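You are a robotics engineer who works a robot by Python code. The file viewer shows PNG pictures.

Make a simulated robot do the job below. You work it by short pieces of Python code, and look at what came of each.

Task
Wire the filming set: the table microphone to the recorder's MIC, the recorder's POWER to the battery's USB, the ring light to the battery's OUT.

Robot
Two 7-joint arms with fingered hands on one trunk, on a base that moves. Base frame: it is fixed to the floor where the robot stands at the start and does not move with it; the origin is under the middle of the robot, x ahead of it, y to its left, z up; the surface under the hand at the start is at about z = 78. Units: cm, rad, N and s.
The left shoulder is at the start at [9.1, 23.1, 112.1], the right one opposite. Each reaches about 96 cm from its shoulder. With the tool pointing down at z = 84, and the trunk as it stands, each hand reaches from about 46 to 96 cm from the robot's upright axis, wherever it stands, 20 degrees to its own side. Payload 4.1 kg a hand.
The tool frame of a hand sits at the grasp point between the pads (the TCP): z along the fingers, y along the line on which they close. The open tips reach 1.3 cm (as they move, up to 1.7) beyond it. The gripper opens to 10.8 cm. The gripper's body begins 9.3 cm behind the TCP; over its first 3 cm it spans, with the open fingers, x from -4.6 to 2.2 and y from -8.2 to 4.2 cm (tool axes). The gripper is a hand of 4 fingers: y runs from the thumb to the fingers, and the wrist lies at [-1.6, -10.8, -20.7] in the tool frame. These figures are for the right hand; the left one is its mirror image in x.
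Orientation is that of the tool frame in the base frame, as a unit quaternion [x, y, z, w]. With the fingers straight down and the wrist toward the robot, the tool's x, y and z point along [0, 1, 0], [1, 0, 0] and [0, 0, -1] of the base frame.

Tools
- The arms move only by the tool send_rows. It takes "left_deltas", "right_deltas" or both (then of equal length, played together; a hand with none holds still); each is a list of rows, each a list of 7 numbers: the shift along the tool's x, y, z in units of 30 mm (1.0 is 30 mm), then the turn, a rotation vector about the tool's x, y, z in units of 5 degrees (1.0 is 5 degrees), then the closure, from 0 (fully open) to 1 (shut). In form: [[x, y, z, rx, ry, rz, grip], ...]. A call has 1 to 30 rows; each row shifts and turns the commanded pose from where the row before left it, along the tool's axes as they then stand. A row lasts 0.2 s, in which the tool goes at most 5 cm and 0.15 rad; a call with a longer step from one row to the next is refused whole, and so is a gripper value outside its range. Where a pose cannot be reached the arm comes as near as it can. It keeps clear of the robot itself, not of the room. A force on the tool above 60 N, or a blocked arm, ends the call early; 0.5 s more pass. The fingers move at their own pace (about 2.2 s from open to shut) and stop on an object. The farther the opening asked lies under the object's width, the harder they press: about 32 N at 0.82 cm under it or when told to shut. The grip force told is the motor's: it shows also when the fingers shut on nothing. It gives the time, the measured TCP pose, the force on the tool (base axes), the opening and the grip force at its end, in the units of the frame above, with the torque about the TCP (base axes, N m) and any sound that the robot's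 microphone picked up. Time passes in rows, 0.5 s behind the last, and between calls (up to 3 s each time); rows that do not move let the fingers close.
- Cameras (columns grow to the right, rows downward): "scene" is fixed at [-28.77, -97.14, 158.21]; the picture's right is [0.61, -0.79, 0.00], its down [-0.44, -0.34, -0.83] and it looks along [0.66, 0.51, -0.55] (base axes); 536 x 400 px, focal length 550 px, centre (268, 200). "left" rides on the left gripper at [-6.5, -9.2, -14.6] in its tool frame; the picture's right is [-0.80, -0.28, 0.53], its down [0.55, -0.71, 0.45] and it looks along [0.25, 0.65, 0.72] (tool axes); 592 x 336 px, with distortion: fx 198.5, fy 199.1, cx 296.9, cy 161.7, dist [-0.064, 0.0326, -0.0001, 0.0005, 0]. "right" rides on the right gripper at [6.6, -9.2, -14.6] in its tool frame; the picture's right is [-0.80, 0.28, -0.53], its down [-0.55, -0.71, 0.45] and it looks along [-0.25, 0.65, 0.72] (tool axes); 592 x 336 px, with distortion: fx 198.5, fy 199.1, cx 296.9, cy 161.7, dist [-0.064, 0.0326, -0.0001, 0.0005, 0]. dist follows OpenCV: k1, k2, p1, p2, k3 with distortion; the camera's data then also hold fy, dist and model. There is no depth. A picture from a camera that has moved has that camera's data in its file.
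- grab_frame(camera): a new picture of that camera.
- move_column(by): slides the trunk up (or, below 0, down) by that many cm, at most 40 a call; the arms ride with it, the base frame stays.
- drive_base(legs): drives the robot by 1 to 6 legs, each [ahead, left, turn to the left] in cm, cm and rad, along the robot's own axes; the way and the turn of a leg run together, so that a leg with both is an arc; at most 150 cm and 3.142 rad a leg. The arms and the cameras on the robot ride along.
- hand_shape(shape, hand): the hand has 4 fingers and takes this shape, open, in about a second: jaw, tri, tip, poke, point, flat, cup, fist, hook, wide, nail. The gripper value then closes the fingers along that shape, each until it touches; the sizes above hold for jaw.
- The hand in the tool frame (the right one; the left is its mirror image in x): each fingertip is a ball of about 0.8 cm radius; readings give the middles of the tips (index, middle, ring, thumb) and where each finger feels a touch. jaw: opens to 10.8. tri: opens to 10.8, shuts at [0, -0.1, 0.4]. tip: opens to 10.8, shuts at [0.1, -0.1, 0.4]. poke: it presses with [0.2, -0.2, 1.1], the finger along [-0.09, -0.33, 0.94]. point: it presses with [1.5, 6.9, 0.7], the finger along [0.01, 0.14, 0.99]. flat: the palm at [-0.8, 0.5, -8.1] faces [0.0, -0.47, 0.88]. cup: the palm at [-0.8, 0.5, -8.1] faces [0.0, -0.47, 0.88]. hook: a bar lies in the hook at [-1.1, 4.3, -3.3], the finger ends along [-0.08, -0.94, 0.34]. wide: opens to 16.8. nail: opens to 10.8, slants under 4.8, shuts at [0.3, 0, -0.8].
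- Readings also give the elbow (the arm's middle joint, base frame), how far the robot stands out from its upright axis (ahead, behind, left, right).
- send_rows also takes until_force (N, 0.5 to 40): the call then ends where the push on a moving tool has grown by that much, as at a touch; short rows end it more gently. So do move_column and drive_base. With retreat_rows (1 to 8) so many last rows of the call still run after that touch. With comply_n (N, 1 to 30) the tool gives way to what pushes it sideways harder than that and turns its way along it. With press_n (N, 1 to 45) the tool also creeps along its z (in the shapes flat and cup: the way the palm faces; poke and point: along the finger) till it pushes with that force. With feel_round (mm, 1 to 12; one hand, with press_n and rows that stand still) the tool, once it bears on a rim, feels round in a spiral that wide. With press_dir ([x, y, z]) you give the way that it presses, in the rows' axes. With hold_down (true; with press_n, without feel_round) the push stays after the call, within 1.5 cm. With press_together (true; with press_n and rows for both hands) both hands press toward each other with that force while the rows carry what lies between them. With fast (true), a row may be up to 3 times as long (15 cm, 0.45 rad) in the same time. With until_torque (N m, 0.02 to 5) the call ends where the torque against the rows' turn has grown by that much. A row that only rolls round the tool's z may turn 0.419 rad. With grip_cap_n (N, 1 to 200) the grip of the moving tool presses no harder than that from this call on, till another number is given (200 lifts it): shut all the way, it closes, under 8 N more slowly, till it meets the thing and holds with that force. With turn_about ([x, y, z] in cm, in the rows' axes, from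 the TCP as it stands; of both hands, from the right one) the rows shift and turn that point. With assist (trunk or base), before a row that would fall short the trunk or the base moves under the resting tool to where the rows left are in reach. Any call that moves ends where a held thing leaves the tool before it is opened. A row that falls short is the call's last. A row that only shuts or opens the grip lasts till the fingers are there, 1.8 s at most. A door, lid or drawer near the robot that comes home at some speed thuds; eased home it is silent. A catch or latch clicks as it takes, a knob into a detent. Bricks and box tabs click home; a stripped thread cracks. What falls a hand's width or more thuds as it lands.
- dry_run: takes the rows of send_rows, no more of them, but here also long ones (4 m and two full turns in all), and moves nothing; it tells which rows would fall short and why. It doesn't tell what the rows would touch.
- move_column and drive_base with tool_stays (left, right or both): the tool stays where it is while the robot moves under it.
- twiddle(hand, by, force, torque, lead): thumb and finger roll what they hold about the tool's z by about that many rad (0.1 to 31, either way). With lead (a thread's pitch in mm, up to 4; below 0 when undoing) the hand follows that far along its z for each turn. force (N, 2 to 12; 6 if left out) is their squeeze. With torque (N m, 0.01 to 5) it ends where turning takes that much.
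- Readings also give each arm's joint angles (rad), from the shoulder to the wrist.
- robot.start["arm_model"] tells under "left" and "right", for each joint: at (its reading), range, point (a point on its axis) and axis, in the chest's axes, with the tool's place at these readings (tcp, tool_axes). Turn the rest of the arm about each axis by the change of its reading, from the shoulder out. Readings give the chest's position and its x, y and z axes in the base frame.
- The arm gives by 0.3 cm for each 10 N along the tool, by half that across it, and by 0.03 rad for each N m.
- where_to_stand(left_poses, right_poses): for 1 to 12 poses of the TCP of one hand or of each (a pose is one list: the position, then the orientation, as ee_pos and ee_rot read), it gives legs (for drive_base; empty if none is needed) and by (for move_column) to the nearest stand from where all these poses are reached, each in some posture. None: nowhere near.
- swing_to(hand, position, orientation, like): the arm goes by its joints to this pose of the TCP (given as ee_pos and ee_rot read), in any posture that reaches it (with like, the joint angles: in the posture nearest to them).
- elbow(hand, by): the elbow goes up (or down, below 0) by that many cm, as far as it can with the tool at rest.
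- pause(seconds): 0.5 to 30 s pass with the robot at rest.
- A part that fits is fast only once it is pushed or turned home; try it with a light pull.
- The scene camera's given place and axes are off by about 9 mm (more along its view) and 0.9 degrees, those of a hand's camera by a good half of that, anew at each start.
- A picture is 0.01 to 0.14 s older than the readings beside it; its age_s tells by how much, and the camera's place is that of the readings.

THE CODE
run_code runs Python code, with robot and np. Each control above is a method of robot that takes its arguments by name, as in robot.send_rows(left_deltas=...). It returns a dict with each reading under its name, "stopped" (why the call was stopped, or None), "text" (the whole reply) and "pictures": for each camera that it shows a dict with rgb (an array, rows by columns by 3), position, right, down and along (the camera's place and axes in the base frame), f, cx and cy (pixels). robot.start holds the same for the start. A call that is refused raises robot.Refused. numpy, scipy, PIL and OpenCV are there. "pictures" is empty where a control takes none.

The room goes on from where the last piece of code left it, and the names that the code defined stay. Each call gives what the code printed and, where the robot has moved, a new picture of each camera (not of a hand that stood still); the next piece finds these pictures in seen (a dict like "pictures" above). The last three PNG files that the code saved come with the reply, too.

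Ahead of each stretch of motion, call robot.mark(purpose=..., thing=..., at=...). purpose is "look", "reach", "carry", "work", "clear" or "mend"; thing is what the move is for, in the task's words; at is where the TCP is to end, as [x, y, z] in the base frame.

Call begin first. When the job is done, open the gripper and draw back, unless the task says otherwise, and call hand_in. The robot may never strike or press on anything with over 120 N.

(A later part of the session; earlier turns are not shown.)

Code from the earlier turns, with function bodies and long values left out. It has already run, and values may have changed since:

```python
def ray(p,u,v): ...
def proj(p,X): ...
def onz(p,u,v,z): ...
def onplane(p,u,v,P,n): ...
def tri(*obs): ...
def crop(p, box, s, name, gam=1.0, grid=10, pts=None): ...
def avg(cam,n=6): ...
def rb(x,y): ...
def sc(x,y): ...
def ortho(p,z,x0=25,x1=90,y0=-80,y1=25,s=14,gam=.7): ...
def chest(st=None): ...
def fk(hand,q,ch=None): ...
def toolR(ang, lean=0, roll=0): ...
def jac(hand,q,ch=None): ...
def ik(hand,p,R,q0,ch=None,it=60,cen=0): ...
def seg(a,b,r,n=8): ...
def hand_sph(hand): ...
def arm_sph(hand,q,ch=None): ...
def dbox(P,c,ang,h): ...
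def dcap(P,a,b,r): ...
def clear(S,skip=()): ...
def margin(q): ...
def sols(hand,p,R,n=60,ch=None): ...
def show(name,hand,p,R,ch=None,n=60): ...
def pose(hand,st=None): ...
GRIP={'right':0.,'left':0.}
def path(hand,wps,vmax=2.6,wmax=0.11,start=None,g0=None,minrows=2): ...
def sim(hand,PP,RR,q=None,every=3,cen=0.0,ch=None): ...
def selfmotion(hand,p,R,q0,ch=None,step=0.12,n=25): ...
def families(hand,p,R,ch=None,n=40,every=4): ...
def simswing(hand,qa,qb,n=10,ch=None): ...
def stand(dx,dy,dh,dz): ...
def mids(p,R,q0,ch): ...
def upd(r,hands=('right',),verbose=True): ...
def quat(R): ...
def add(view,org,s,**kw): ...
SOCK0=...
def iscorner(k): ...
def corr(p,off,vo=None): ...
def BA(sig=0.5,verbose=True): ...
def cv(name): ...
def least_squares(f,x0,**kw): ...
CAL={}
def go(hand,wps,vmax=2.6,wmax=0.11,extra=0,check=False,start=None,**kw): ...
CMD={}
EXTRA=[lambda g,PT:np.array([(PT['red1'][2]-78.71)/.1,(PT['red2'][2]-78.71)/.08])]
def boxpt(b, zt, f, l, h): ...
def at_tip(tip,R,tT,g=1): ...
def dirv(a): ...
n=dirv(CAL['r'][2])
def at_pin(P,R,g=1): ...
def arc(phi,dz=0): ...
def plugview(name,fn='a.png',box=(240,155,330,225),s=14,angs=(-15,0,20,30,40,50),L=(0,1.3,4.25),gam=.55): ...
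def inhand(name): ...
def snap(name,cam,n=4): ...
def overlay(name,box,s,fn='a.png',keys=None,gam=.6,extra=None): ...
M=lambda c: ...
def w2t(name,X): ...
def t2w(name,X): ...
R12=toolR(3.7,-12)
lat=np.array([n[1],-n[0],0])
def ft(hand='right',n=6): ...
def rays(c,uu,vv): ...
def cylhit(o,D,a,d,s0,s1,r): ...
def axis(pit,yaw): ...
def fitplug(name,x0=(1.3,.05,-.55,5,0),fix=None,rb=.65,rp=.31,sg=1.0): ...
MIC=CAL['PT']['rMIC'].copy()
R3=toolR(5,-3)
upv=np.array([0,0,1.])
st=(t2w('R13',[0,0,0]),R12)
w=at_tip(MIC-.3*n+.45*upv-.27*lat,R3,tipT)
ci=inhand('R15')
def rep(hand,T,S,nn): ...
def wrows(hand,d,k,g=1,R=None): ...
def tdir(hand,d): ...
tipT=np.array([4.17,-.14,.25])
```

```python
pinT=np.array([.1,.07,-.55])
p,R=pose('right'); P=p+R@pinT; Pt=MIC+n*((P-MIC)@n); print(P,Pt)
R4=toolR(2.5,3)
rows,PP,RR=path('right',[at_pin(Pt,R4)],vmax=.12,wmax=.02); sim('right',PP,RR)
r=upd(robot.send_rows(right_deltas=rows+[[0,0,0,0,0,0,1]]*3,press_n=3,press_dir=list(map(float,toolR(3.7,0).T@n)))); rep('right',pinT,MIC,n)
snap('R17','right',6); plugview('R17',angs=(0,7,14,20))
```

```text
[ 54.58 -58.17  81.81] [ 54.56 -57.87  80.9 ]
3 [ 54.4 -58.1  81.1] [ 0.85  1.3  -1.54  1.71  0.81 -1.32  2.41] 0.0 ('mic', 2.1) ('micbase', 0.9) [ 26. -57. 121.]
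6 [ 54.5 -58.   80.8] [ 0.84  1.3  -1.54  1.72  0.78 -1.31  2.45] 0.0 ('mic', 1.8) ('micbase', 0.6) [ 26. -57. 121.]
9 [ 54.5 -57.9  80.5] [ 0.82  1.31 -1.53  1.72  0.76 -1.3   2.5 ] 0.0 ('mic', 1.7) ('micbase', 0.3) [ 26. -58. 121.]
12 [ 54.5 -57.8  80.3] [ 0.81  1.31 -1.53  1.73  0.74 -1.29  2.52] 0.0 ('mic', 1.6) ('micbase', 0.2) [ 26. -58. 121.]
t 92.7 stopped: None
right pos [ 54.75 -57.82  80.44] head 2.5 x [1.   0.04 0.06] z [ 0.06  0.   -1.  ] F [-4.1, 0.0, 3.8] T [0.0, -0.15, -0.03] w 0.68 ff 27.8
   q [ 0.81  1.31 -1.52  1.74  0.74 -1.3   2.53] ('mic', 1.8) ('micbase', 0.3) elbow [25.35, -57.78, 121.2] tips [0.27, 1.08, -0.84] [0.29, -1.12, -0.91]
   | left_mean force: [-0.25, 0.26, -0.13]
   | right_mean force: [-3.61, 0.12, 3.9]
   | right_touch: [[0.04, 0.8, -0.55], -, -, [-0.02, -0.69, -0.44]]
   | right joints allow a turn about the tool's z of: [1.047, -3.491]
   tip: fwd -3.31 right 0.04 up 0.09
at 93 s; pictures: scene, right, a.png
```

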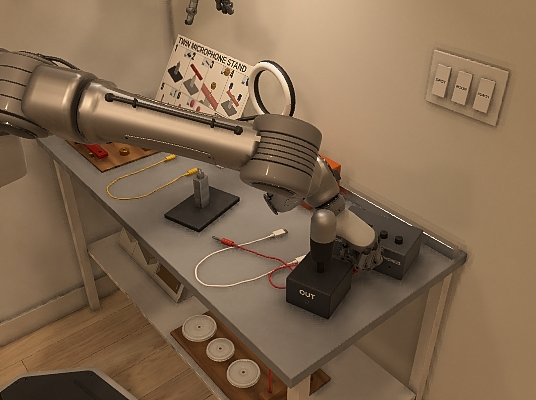

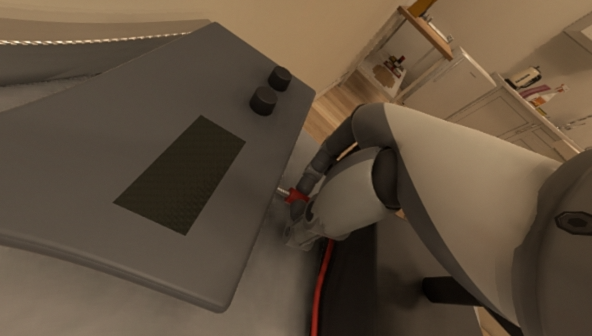

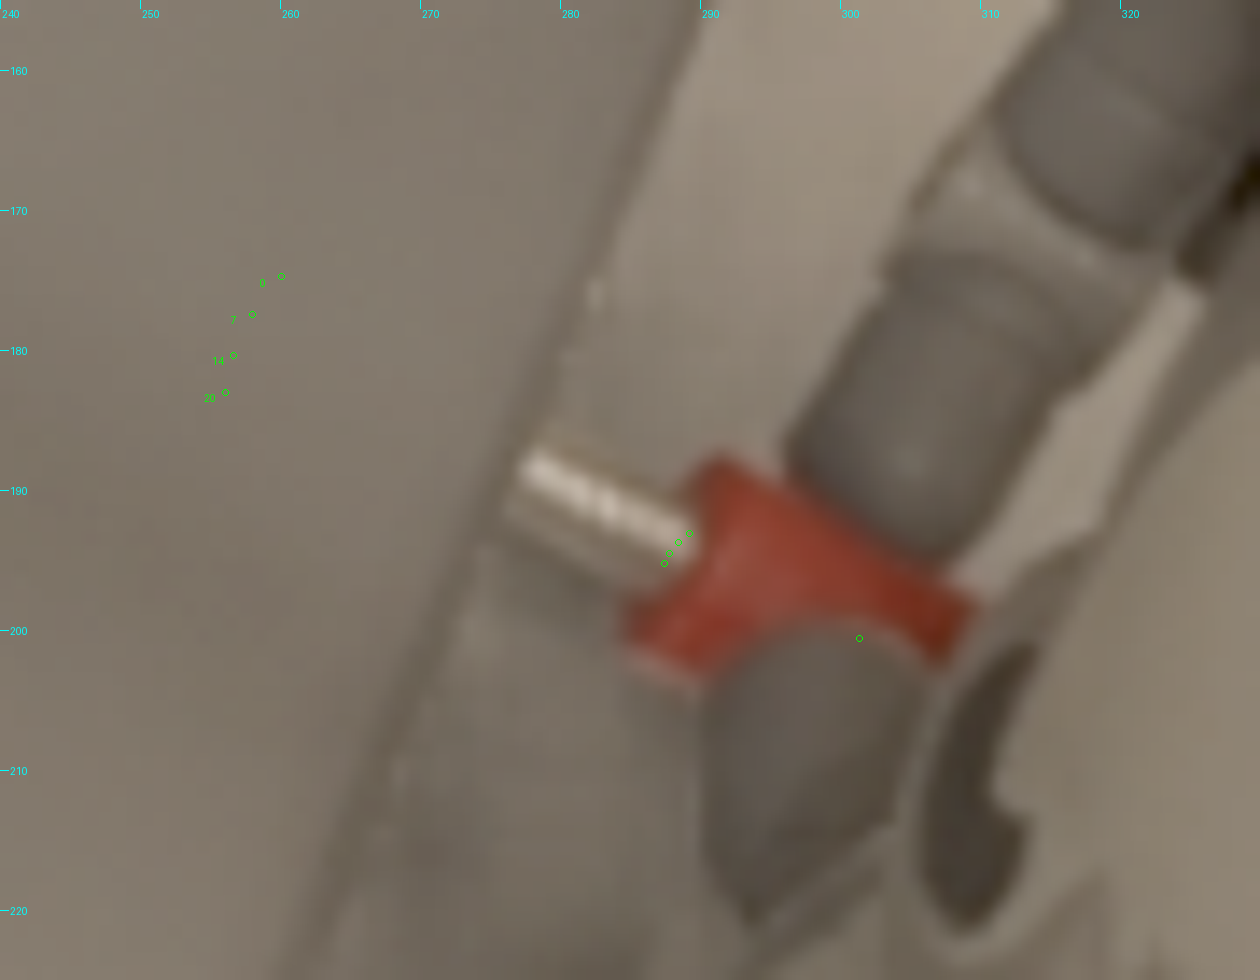

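```python
rows=[[0,0,-.01,0,.1,0,1]]*4+[[0,0,0,0,0,0,1]]*10
r=upd(robot.send_rows(right_deltas=rows,press_n=8,press_dir=list(map(float,toolR(2.5,5).T@n)))); rep('right',pinT,MIC,n)
snap('R18','right',6); overlay('R18',(80,0,450,336),4,'c.png')
snap('S18','scene',2); overlay('S18',(290,190,430,330),9,'b.png')
```

```text
t 96.0 stopped: None
right pos [ 54.9  -57.93  80.4 ] head 2.2 x [1.   0.04 0.09] z [ 0.09  0.   -1.  ] F [-7.2, 0.2, 2.6] T [0.02, -0.07, 0.0] w 0.72 ff 28.2
   q [ 0.8   1.31 -1.51  1.74  0.71 -1.29  2.56] ('mic', 1.8) ('micbase', 0.3) elbow [24.88, -57.84, 120.94] tips [0.27, 1.08, -0.84] [0.29, -1.12, -0.91]
   | left_mean force: [0.15, 0.02, -0.2]
   | right_mean force: [-7.12, 0.2, 2.6]
   | right_touch: [[0.05, 0.7, -0.46], -, -, [-0.07, -0.54, -0.38]]
   | right joints allow a turn about the tool's z of: [1.047, -6.283]
   tip: fwd -3.18 right 0.15 up 0.06
at 96 s; pictures: scene, c.png, b.png
```

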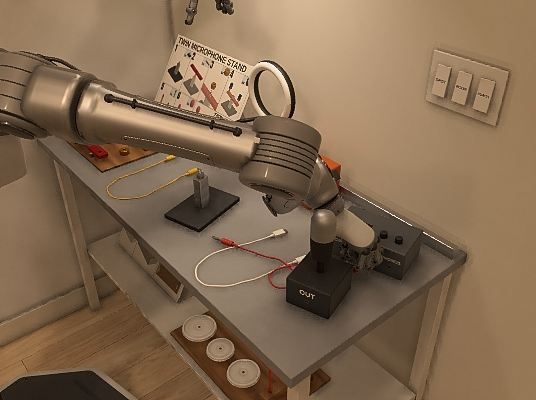

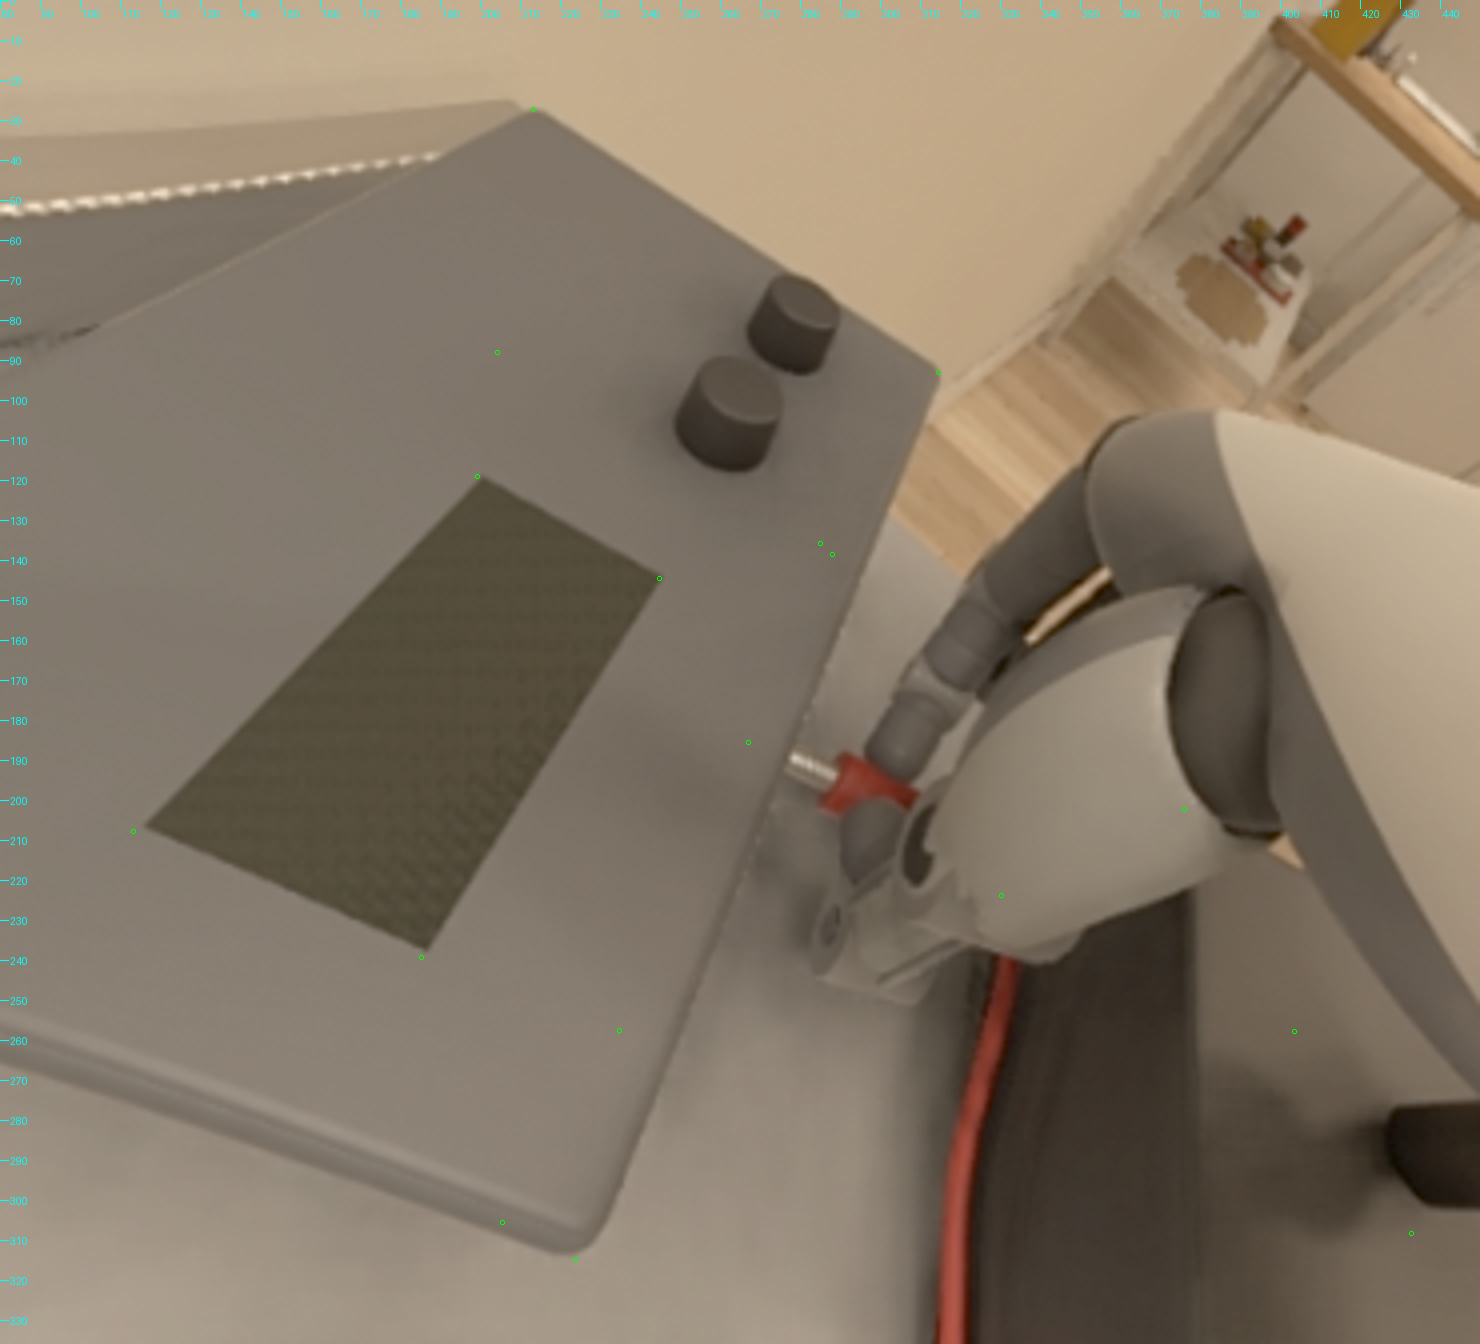

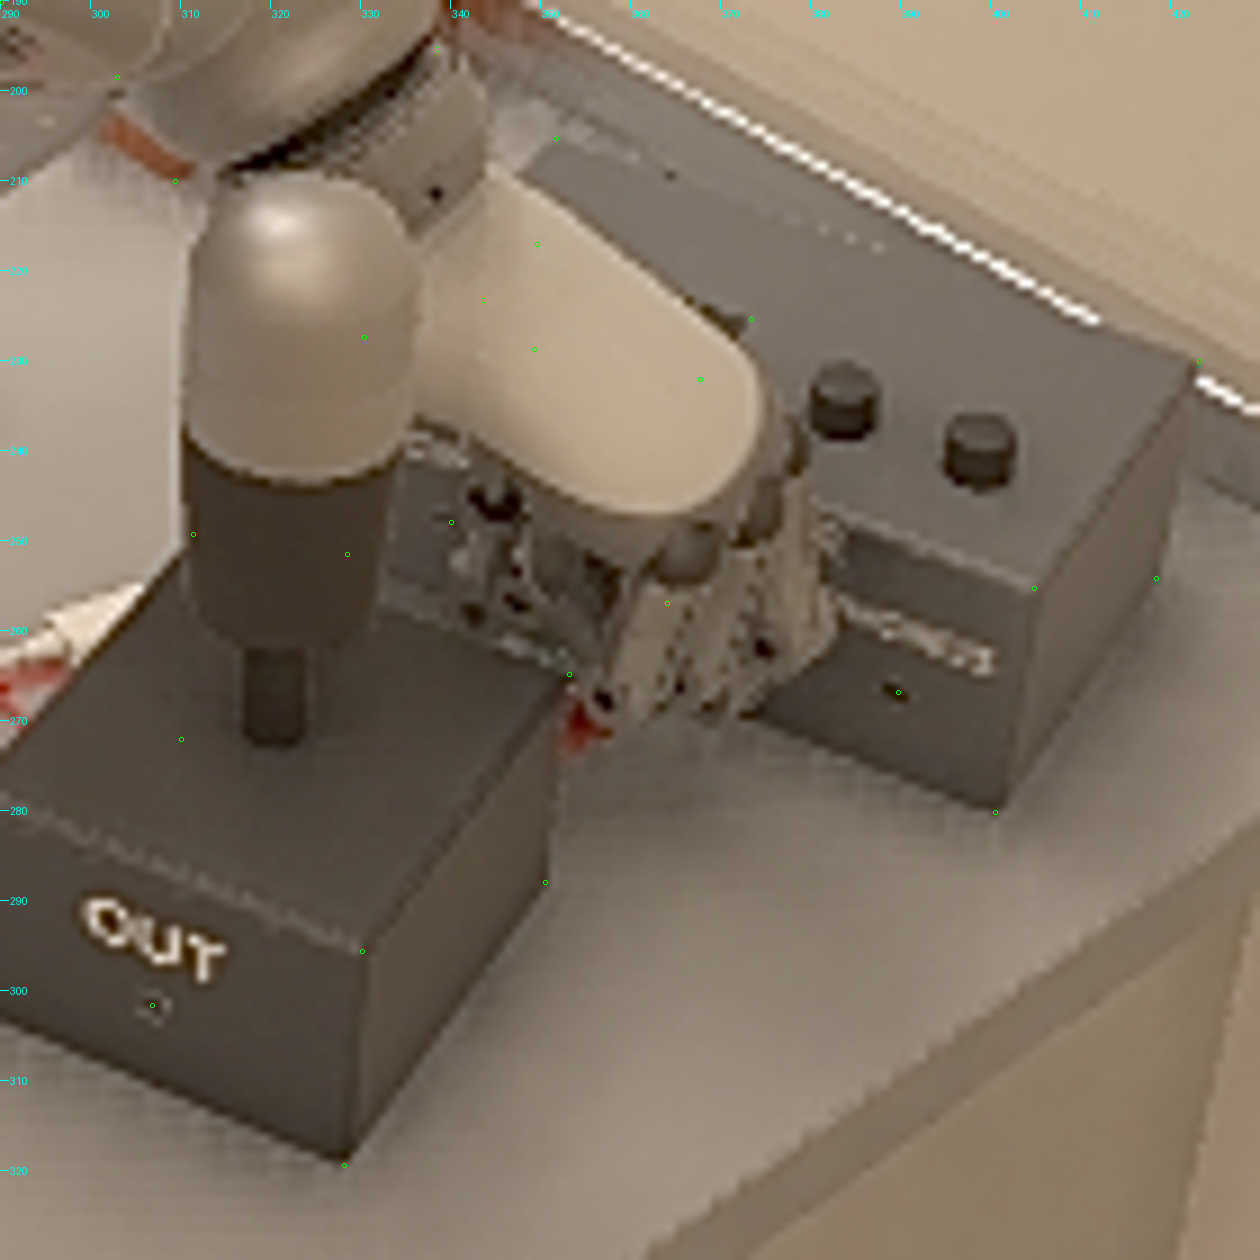

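```python
F,T=ft(n=8)
add('R18',(80,0),4,dsp4=(143,827),dsp1=(428,951),dsp2=(663,575),dsp3=(481,475),rFTR=(941,372),rBTR=(536,107))
BA(verbose=False); print('TCP by camera',t2w('R18',[0,0,0]),CAL['PT']['rMIC'])
x,_,_=fitplug('R18',x0=(1.25,.05,-.55,4,0)); d=axis(x[3],x[4]); bf=t2w('R18',np.array([.1,x[1],x[2]])+d*x[0]); R=pose('right')[1]
print('body front',bf,(bf-MIC)@n,(bf-MIC)@lat,'dir',R@d)
p,R=pose('right'); print('moment about mouth',T*100-np.cross(MIC+.3*n-p,F))
```

```text
F [-6.73  0.67  2.58] T(Ncm) [ 0.37 -7.75 -1.75] touch [[[0.09, 0.73, -0.52], None, None, [-0.1, -0.58, -0.35]], [[0.06, 0.72, -0.44], None, None, [-0.06, -0.58, -0.38]]]
TCP by camera [ 54.82 -57.93  80.48] [ 58.1  -57.63  80.98]
R18 [ 1.29  0.05 -0.51  6.34 -2.41] cost 352.3 tip [ 4.21 -0.12 -0.05]
body front [ 56.15 -57.87  80.97] -1.975851459405506 0.10997409459928312 dir [ 1.    0.08 -0.02]
moment about mouth [-0.09  4.37 -6.12]
at 100 s; pictures: scene
```

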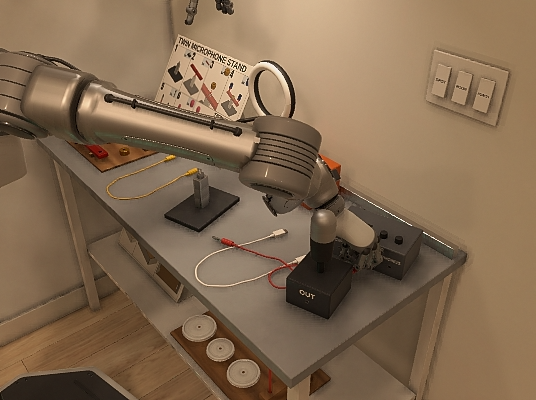

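```python
rows=wrows('right',upv*.2-lat*.15,5)+wrows('right',[0,0,0],8)
r=upd(robot.send_rows(right_deltas=rows,press_n=10,press_dir=tdir('right',n))); rep('right',pinT,MIC,n)
```

```text
t 103.2 stopped: None
right pos [ 55.76 -57.7   80.58] head 2.2 x [1.   0.04 0.09] z [ 0.09  0.   -1.  ] F [-10.4, -2.0, 3.1] T [0.03, -0.07, -0.07] w 0.72 ff 27.9
   q [ 0.81  1.3  -1.51  1.72  0.72 -1.29  2.54] ('mic', 1.8) ('micbase', 1.1) elbow [25.54, -57.87, 120.37] tips [0.3, 1.0, -0.78] [0.29, -1.12, -0.91]
   | left_mean force: [-0.04, -0.07, -0.07]
   | right_mean force: [-6.16, -1.43, 1.56]
   | right_touch: [[0.11, 0.65, -0.47], -, -, [-0.18, -0.56, -0.28]]
   | right joints allow a turn about the tool's z of: [1.047, -3.491]
   tip: fwd -2.31 right -0.02 up 0.24
at 103 s; pictures: scene, right
```

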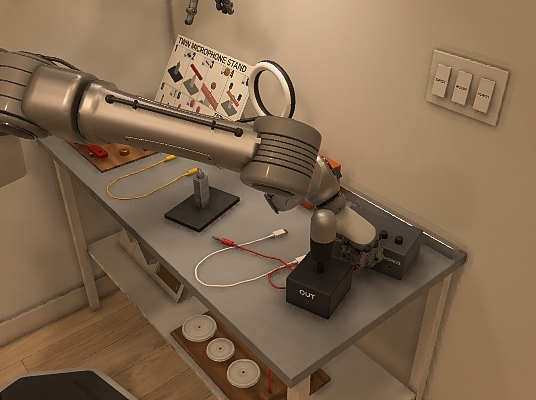

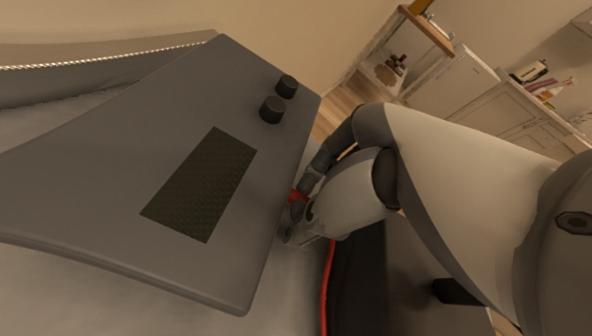

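```python
def wrench(hand,S,nn,k=5,depth=.5):
    F,T=ft(hand,k); p,R=pose(hand); l=np.array([nn[1],-nn[0],0]); Mm=T*100-np.cross(S+depth*nn-p,F)
    print('F fwd %.1f right %.1f up %.1f | M about mouth: roll %.1f tipdown %.1f ccw %.1f'%(F@nn,F@l,F[2],Mm@nn,-Mm@l,Mm[2]))
wrench('right',MIC,n,6,.9); rep('right',pinT,MIC,n)
snap('R19','right',5); overlay('R19',(80,0,450,336),4,'c.png')
```

```text
F [-9.71 -1.65  2.41] T(Ncm) [-0.33 -8.   -3.33] touch [[[0.1, 0.66, -0.53], None, None, [-0.09, -0.55, -0.35]], [[0.1, 0.67, -0.54], None, None, [-0.03, -0.55, -0.29]]]
F fwd -9.8 right 1.0 up 2.4 | M about mouth: roll -0.9 tipdown 3.0 ccw 0.9
   tip: fwd -2.30 right -0.03 up 0.24
at 106 s; pictures: scene, c.png
```

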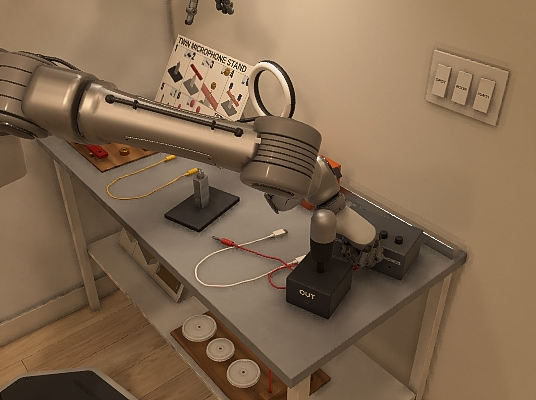

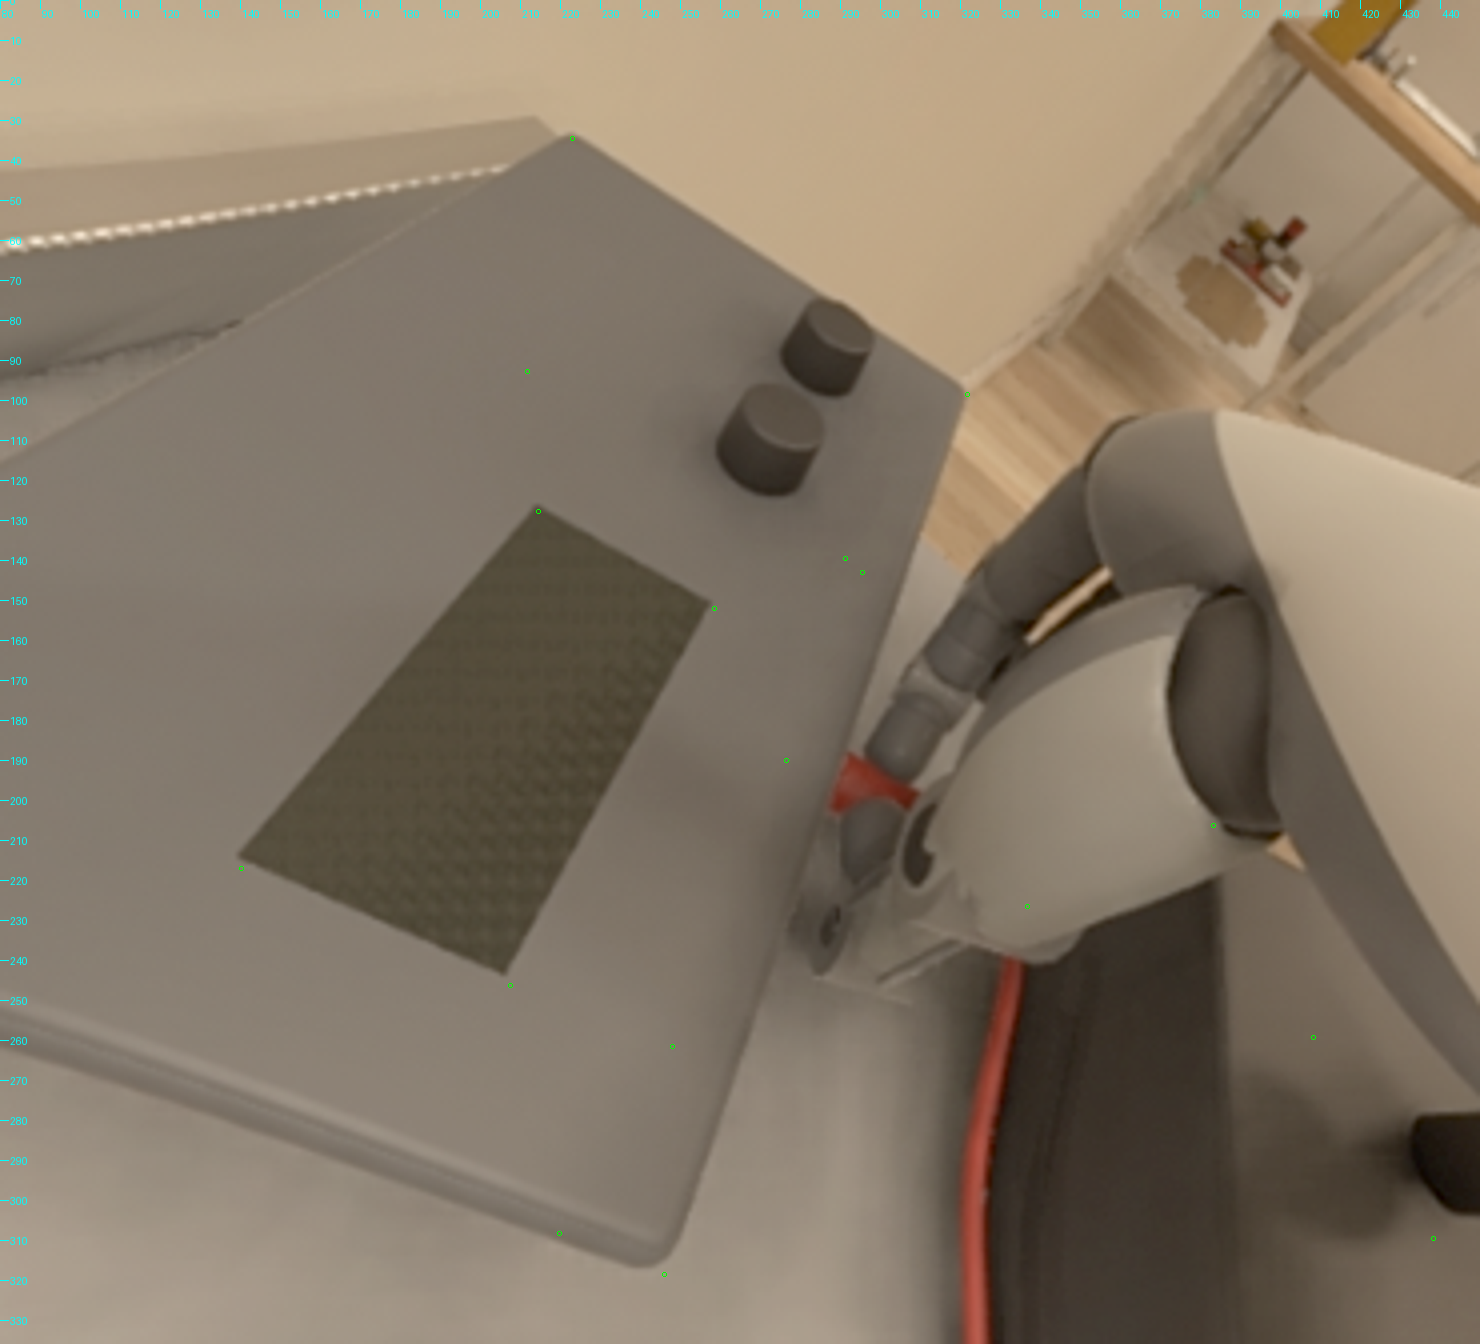

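```python
rows=wrows('right',upv*.12+lat*.06,4)
rows=[x[:4]+[.08]+x[5:] for x in rows]+wrows('right',[0,0,0],8)
r=upd(robot.send_rows(right_deltas=rows,press_n=15,press_dir=tdir('right',n))); rep('right',pinT,MIC,n)
snap('R20','right',5); overlay('R20',(80,0,450,336),4,'c.png')
snap('S20','scene',2); overlay('S20',(290,190,430,330),9,'b.png')
```

```text
t 109.2 stopped: None
right pos [ 56.71 -57.72  80.72] head 2.1 x [0.99 0.04 0.11] z [ 0.11  0.   -0.99] F [-11.2, -0.4, 0.9] T [-0.01, -0.08, -0.1] w 0.67 ff 28.4
   q [ 0.81  1.29 -1.5   1.7   0.71 -1.28  2.55] ('mic', 1.7) ('rec', 0.4) elbow [25.79, -57.28, 120.36] tips [0.41, 1.05, -0.83] [0.29, -1.12, -0.91]
   | left_mean force: [0.23, -0.04, 0.04]
   | right_mean force: [-9.58, -0.73, 1.28]
   | right_touch: [[0.23, 0.64, -0.52], -, -, [-0.13, -0.56, -0.4]]
   | right joints allow a turn about the tool's z of: [1.047, -3.316]
   | heard: snap
   tip: fwd -1.37 right 0.06 up 0.38
at 109 s; pictures: scene, right, c.png, b.png
```

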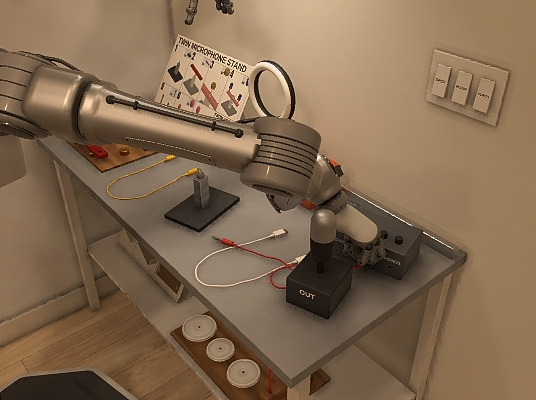

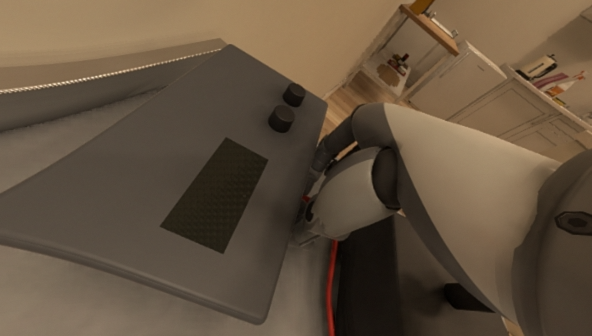

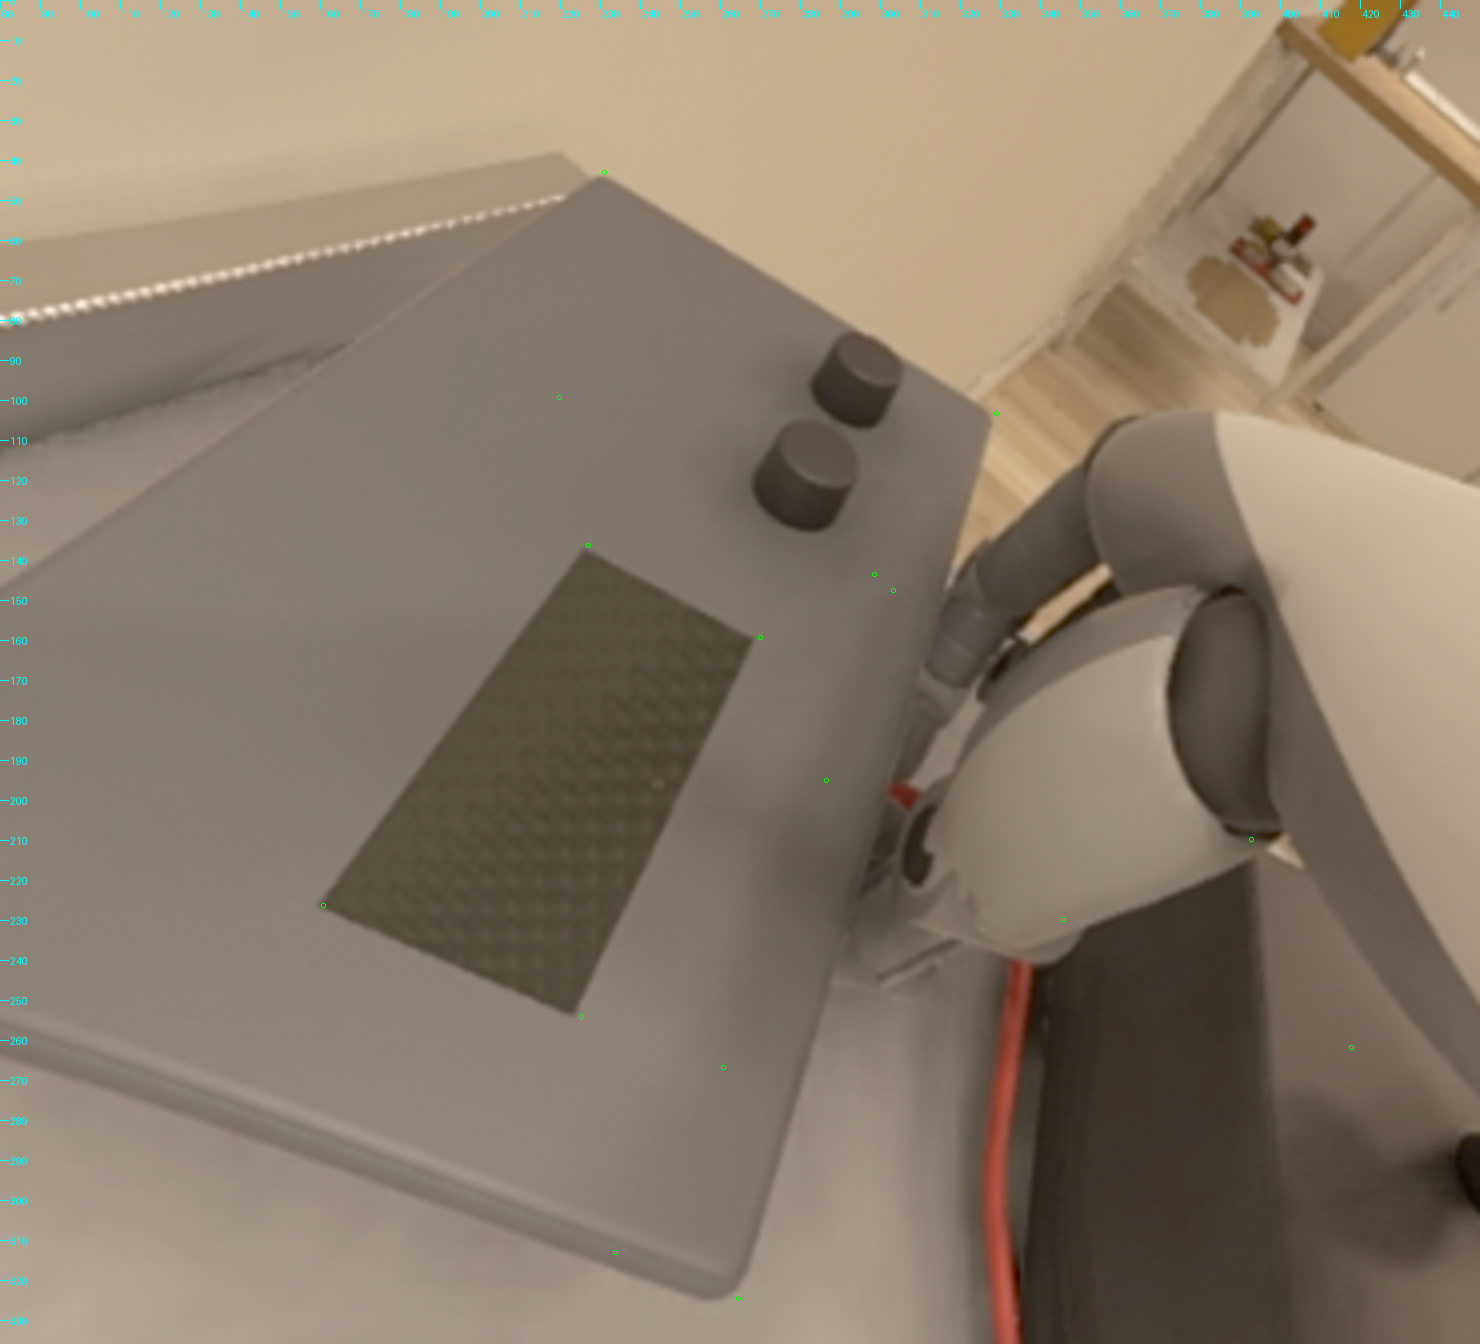

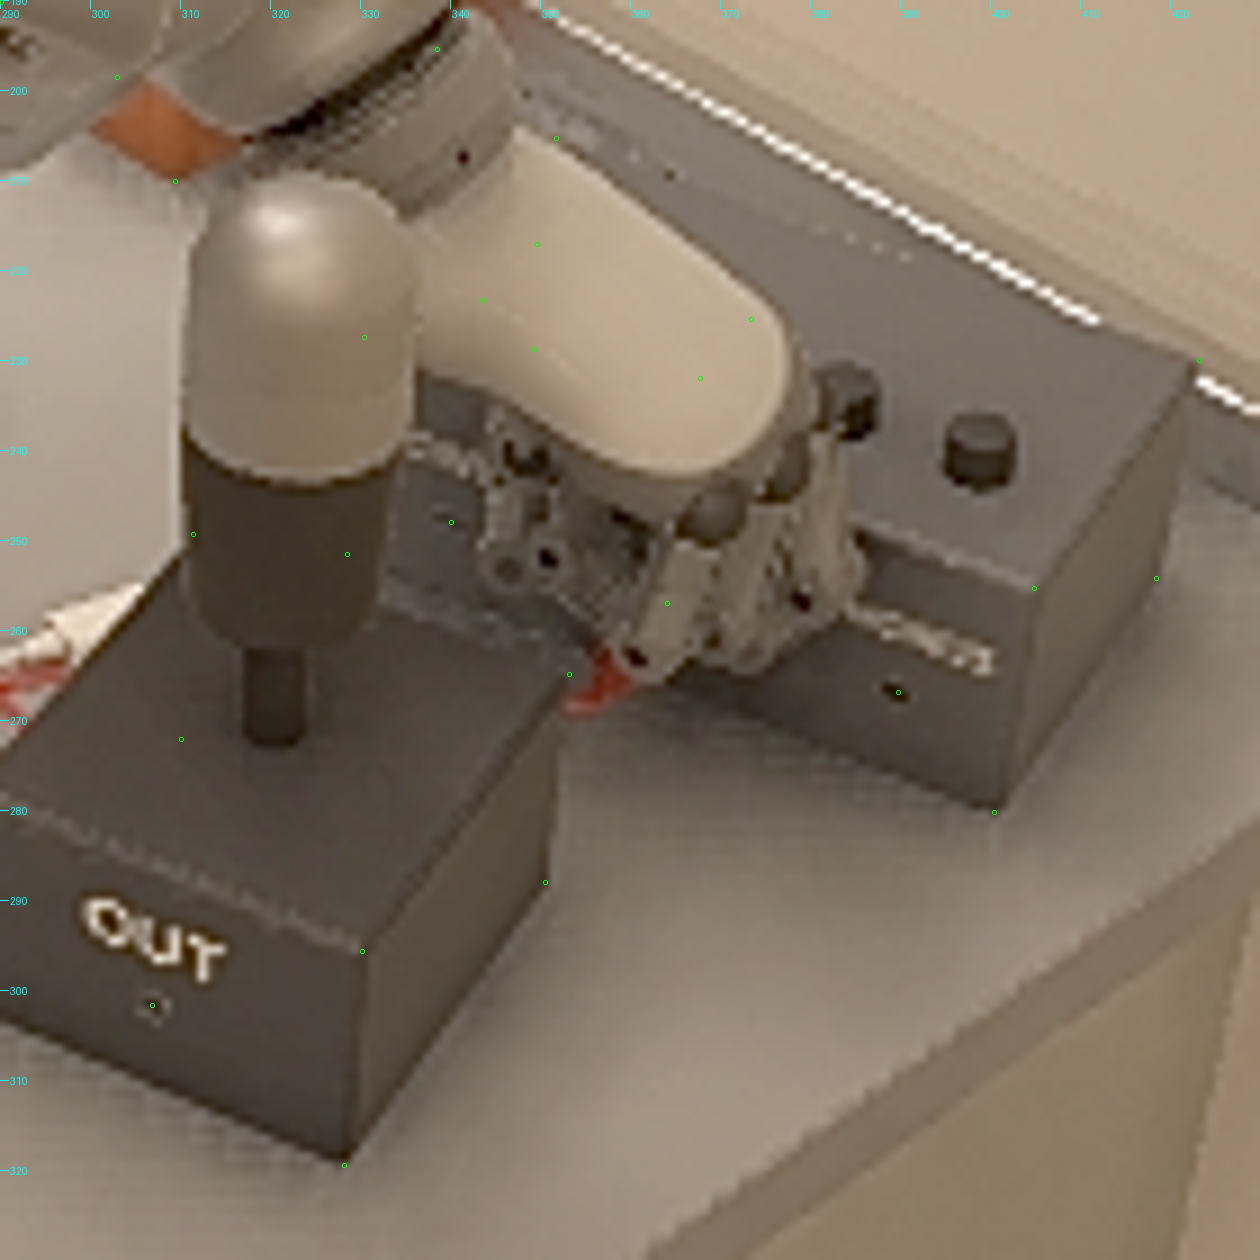

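```python
r=upd(robot.send_rows(right_deltas=wrows('right',[0,0,0],3),press_n=14,press_dir=tdir('right',n))); rep('right',pinT,MIC,n)
r=upd(robot.send_rows(right_deltas=wrows('right',[0,0,0],7),press_n=2.5,press_dir=tdir('right',-n))); rep('right',pinT,MIC,n)
```

```text
t 110.3 stopped: None
right pos [ 56.86 -57.76  80.67] head 2.1 x [0.99 0.04 0.11] z [ 0.11  0.   -0.99] F [-12.5, -1.4, 1.3] T [-0.01, -0.09, -0.12] w 0.65 ff 28.0
   q [ 0.81  1.28 -1.5   1.7   0.71 -1.28  2.55] ('mic', 1.7) ('rec', 0.2) elbow [25.81, -57.43, 120.45] tips [0.41, 1.05, -0.83] [0.29, -1.12, -0.91]
   | left_mean force: [0.18, 0.44, 0.26]
   | right_mean force: [-11.56, -0.25, 1.38]
   | right_touch: [[0.28, 0.61, -0.48], -, -, [-0.06, -0.58, -0.3]]
   | right joints allow a turn about the tool's z of: [1.047, -3.316]
   tip: fwd -1.23 right 0.11 up 0.33
t 112.2 stopped: None
right pos [ 56.84 -57.7   80.83] head 2.2 x [0.99 0.04 0.12] z [ 0.12  0.   -0.99] F [2.6, -1.2, 0.2] T [-0.01, 0.01, -0.12] w 0.6 ff 28.0
   q [ 0.8   1.29 -1.49  1.71  0.7  -1.28  2.56] ('mic', 1.6) ('rec', 0.5) elbow [25.88, -57.71, 120.17] tips [0.41, 1.05, -0.83] [0.29, -1.12, -0.91]
   | left_mean force: [0.04, 0.02, 0.25]
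   | right_mean force: [3.05, -2.05, -0.53]
   | right_touch: [[0.32, 0.68, -0.51], -, -, [-0.02, -0.5, -0.34]]
   | right joints allow a turn about the tool's z of: [1.047, -3.491]
   tip: fwd -1.25 right 0.05 up 0.49
at 112 s; pictures: scene
```

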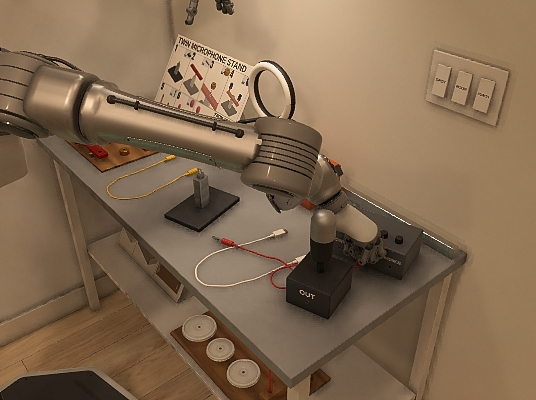

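```python
EXTRA.append(lambda g,PT:np.array([(PT['rMIC'][2]-81.05)/.1]))
BA(verbose=False); print({k:CAL['PT'][k] for k in SOCK0})
snap('S21','scene',2)
ortho(cv('S21'),78.7,28,62,-56,-16,40,.7).save('a.png')
```

```text
{'bOUT': array([ 71.57, -23.92,  80.93]), 'bCHG': array([ 70.48, -28.83,  81.  ]), 'bUSB': array([ 69.4 , -33.67,  80.91]), 'lPOW': array([ 73.64, -15.08,  80.92]), 'rPOW': array([ 57.73, -51.72,  80.92]), 'rMIC': array([ 58.1 , -57.63,  81.03]), 'rPHO': array([ 58.49, -63.66,  81.05]), 'mOUT': array([ 38.94, -55.38,  80.97])}
at 112 s; pictures: a.png
```

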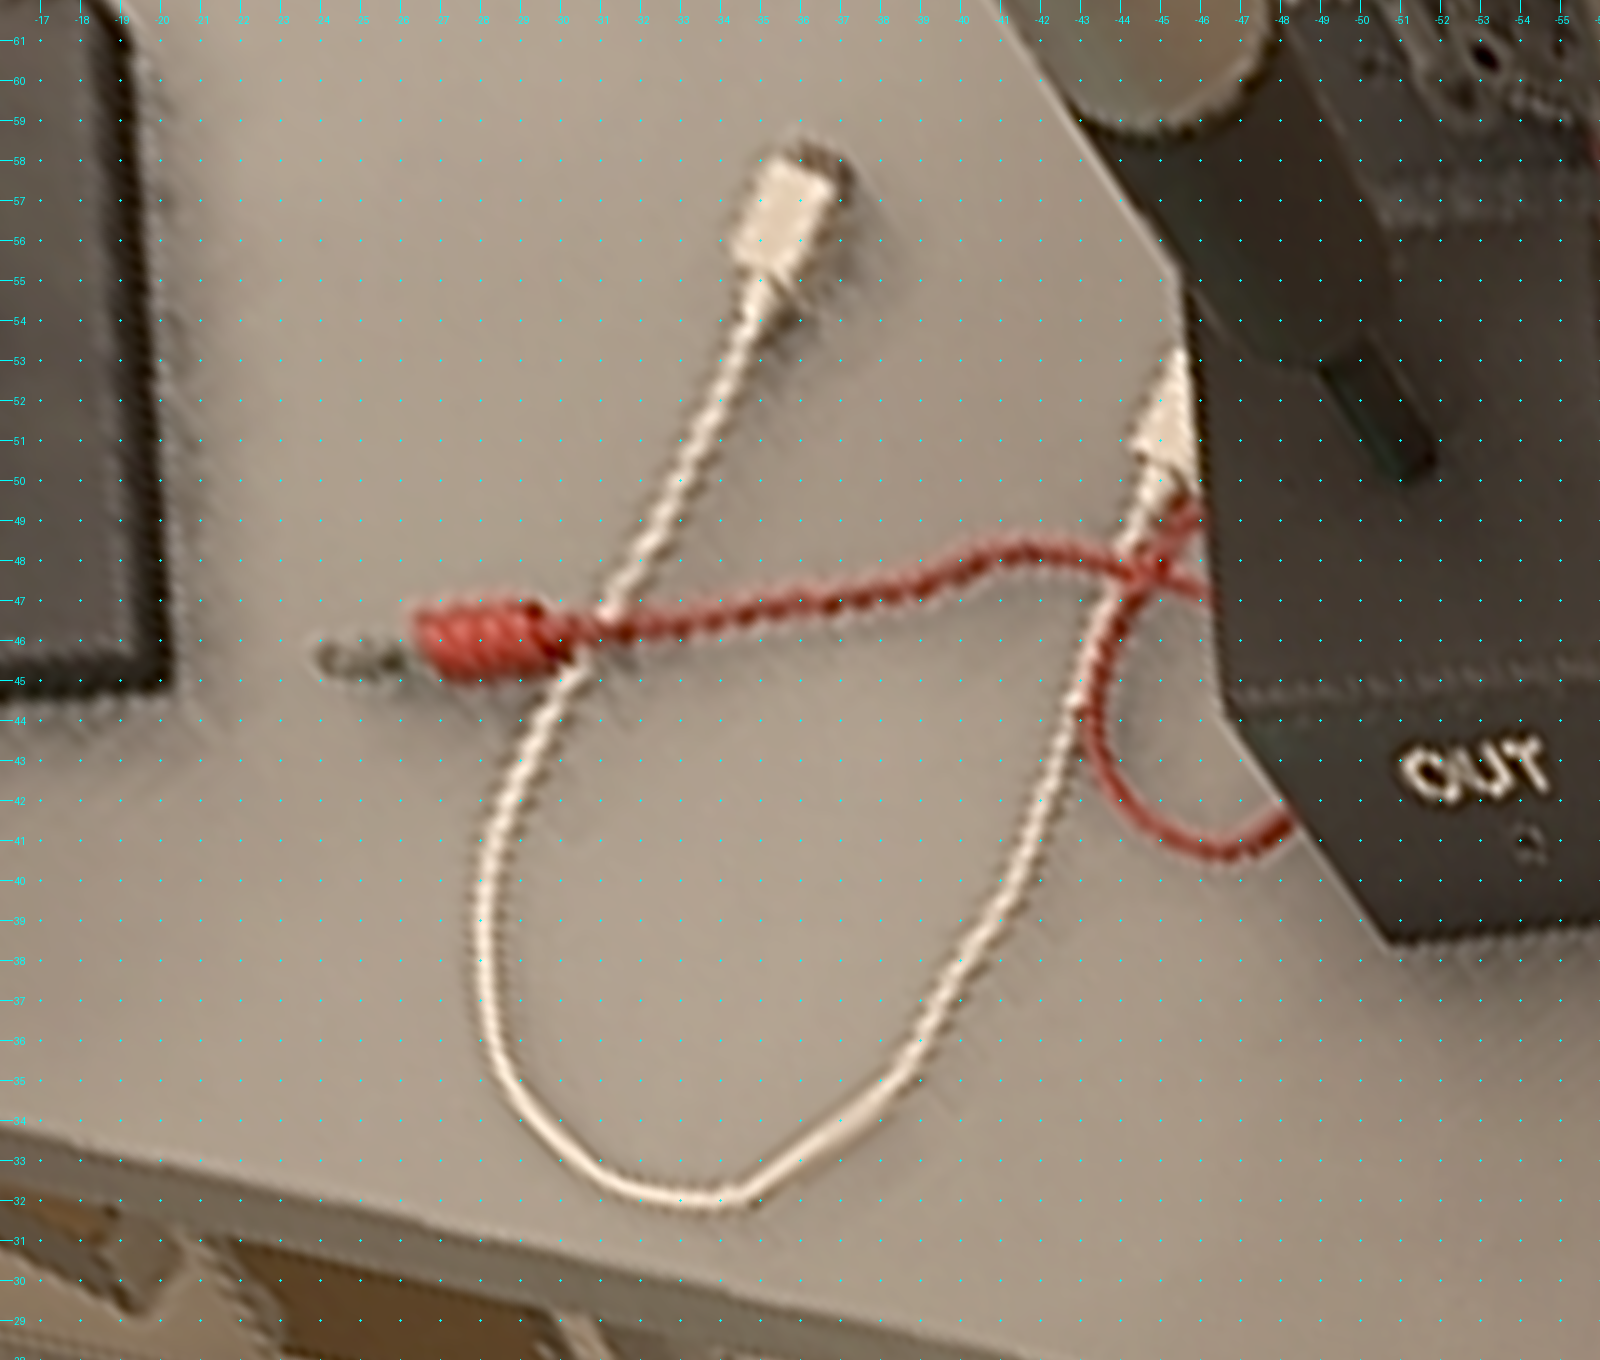

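```python
robot.mark(purpose='clear',thing='microphone cable plug in the recorder MIC',at=[55.5,-57,89])
r=upd(robot.send_rows(right_deltas=[[0,0,0,0,0,0,.76]]*2),verbose=False); GRIP['right']=.76
p,R=pose('right'); print(r['right_width'],r['right_contact_force'])
wps=[(p+[-.6,0,3],toolR(3,4),.76),([55.5,-56.5,89],toolR(3,0),.76)]
wps2=[([53,-46,94],toolR(25,3,2),.76),([48,-34,91],toolR(70,10,5),.76),([46,-28.6,84],toolR(95,14,6),.76)]
go('right',wps+wps2,check=True)
```

```text
2.58 [-0.5, 0.3, 0.3]
3 [ 55.9 -57.6  84.6] [ 0.85  1.35 -1.48  1.78  0.79 -1.35  2.47] 0.0 ('mic', 3.8) ('rec', 1.2) [ 25. -58. 123.]
6 [ 55.2 -55.5  90.2] [ 0.93  1.42 -1.46  1.91  0.86 -1.45  2.39] 0.0 ('mic', 7.4) ('mic', 4.1) [ 25. -59. 126.]
9 [ 53.8 -49.2  93.4] [ 0.95  1.48 -1.45  2.14  0.79 -1.45  2.36] 0.0 ('mic', 11.3) ('mic', 4.3) [ 23. -59. 128.]
12 [ 52.2 -43.7  93.9] [ 0.93  1.5  -1.46  2.29  0.66 -1.38  2.29] 0.0 ('mic', 13.7) ('mic', 6.1) [ 22. -60. 128.]
15 [ 50.4 -39.3  93.1] [ 0.88  1.53 -1.49  2.37  0.5  -1.23  2.18] 0.0 ('mic', 14.5) ('mic', 8.1) [ 21. -60. 128.]
18 [ 48.6 -35.4  91.6] [ 0.82  1.54 -1.52  2.39  0.35 -1.05  2.05] 0.0 ('mic', 14.9) ('mic', 10.8) [ 20. -60. 127.]
21 [ 47.1 -31.7  88.9] [ 0.77  1.5  -1.56  2.35  0.23 -0.84  1.91] 0.0 ('mic', 14.6) ('mic', 13.7) [ 20. -60. 126.]
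24 [ 46.1 -28.8  84.4] [ 0.73  1.42 -1.6   2.24  0.14 -0.64  1.77] 0.0 ('mic', 13.0) ('post', 12.5) [ 21. -60. 123.]
25 [ 46.  -28.6  84. ] [ 0.73  1.41 -1.6   2.23  0.14 -0.63  1.76] 0.0 ('mic', 12.8) ('post', 12.3) [ 22. -60. 122.]
at 114 s; pictures: scene, right
```

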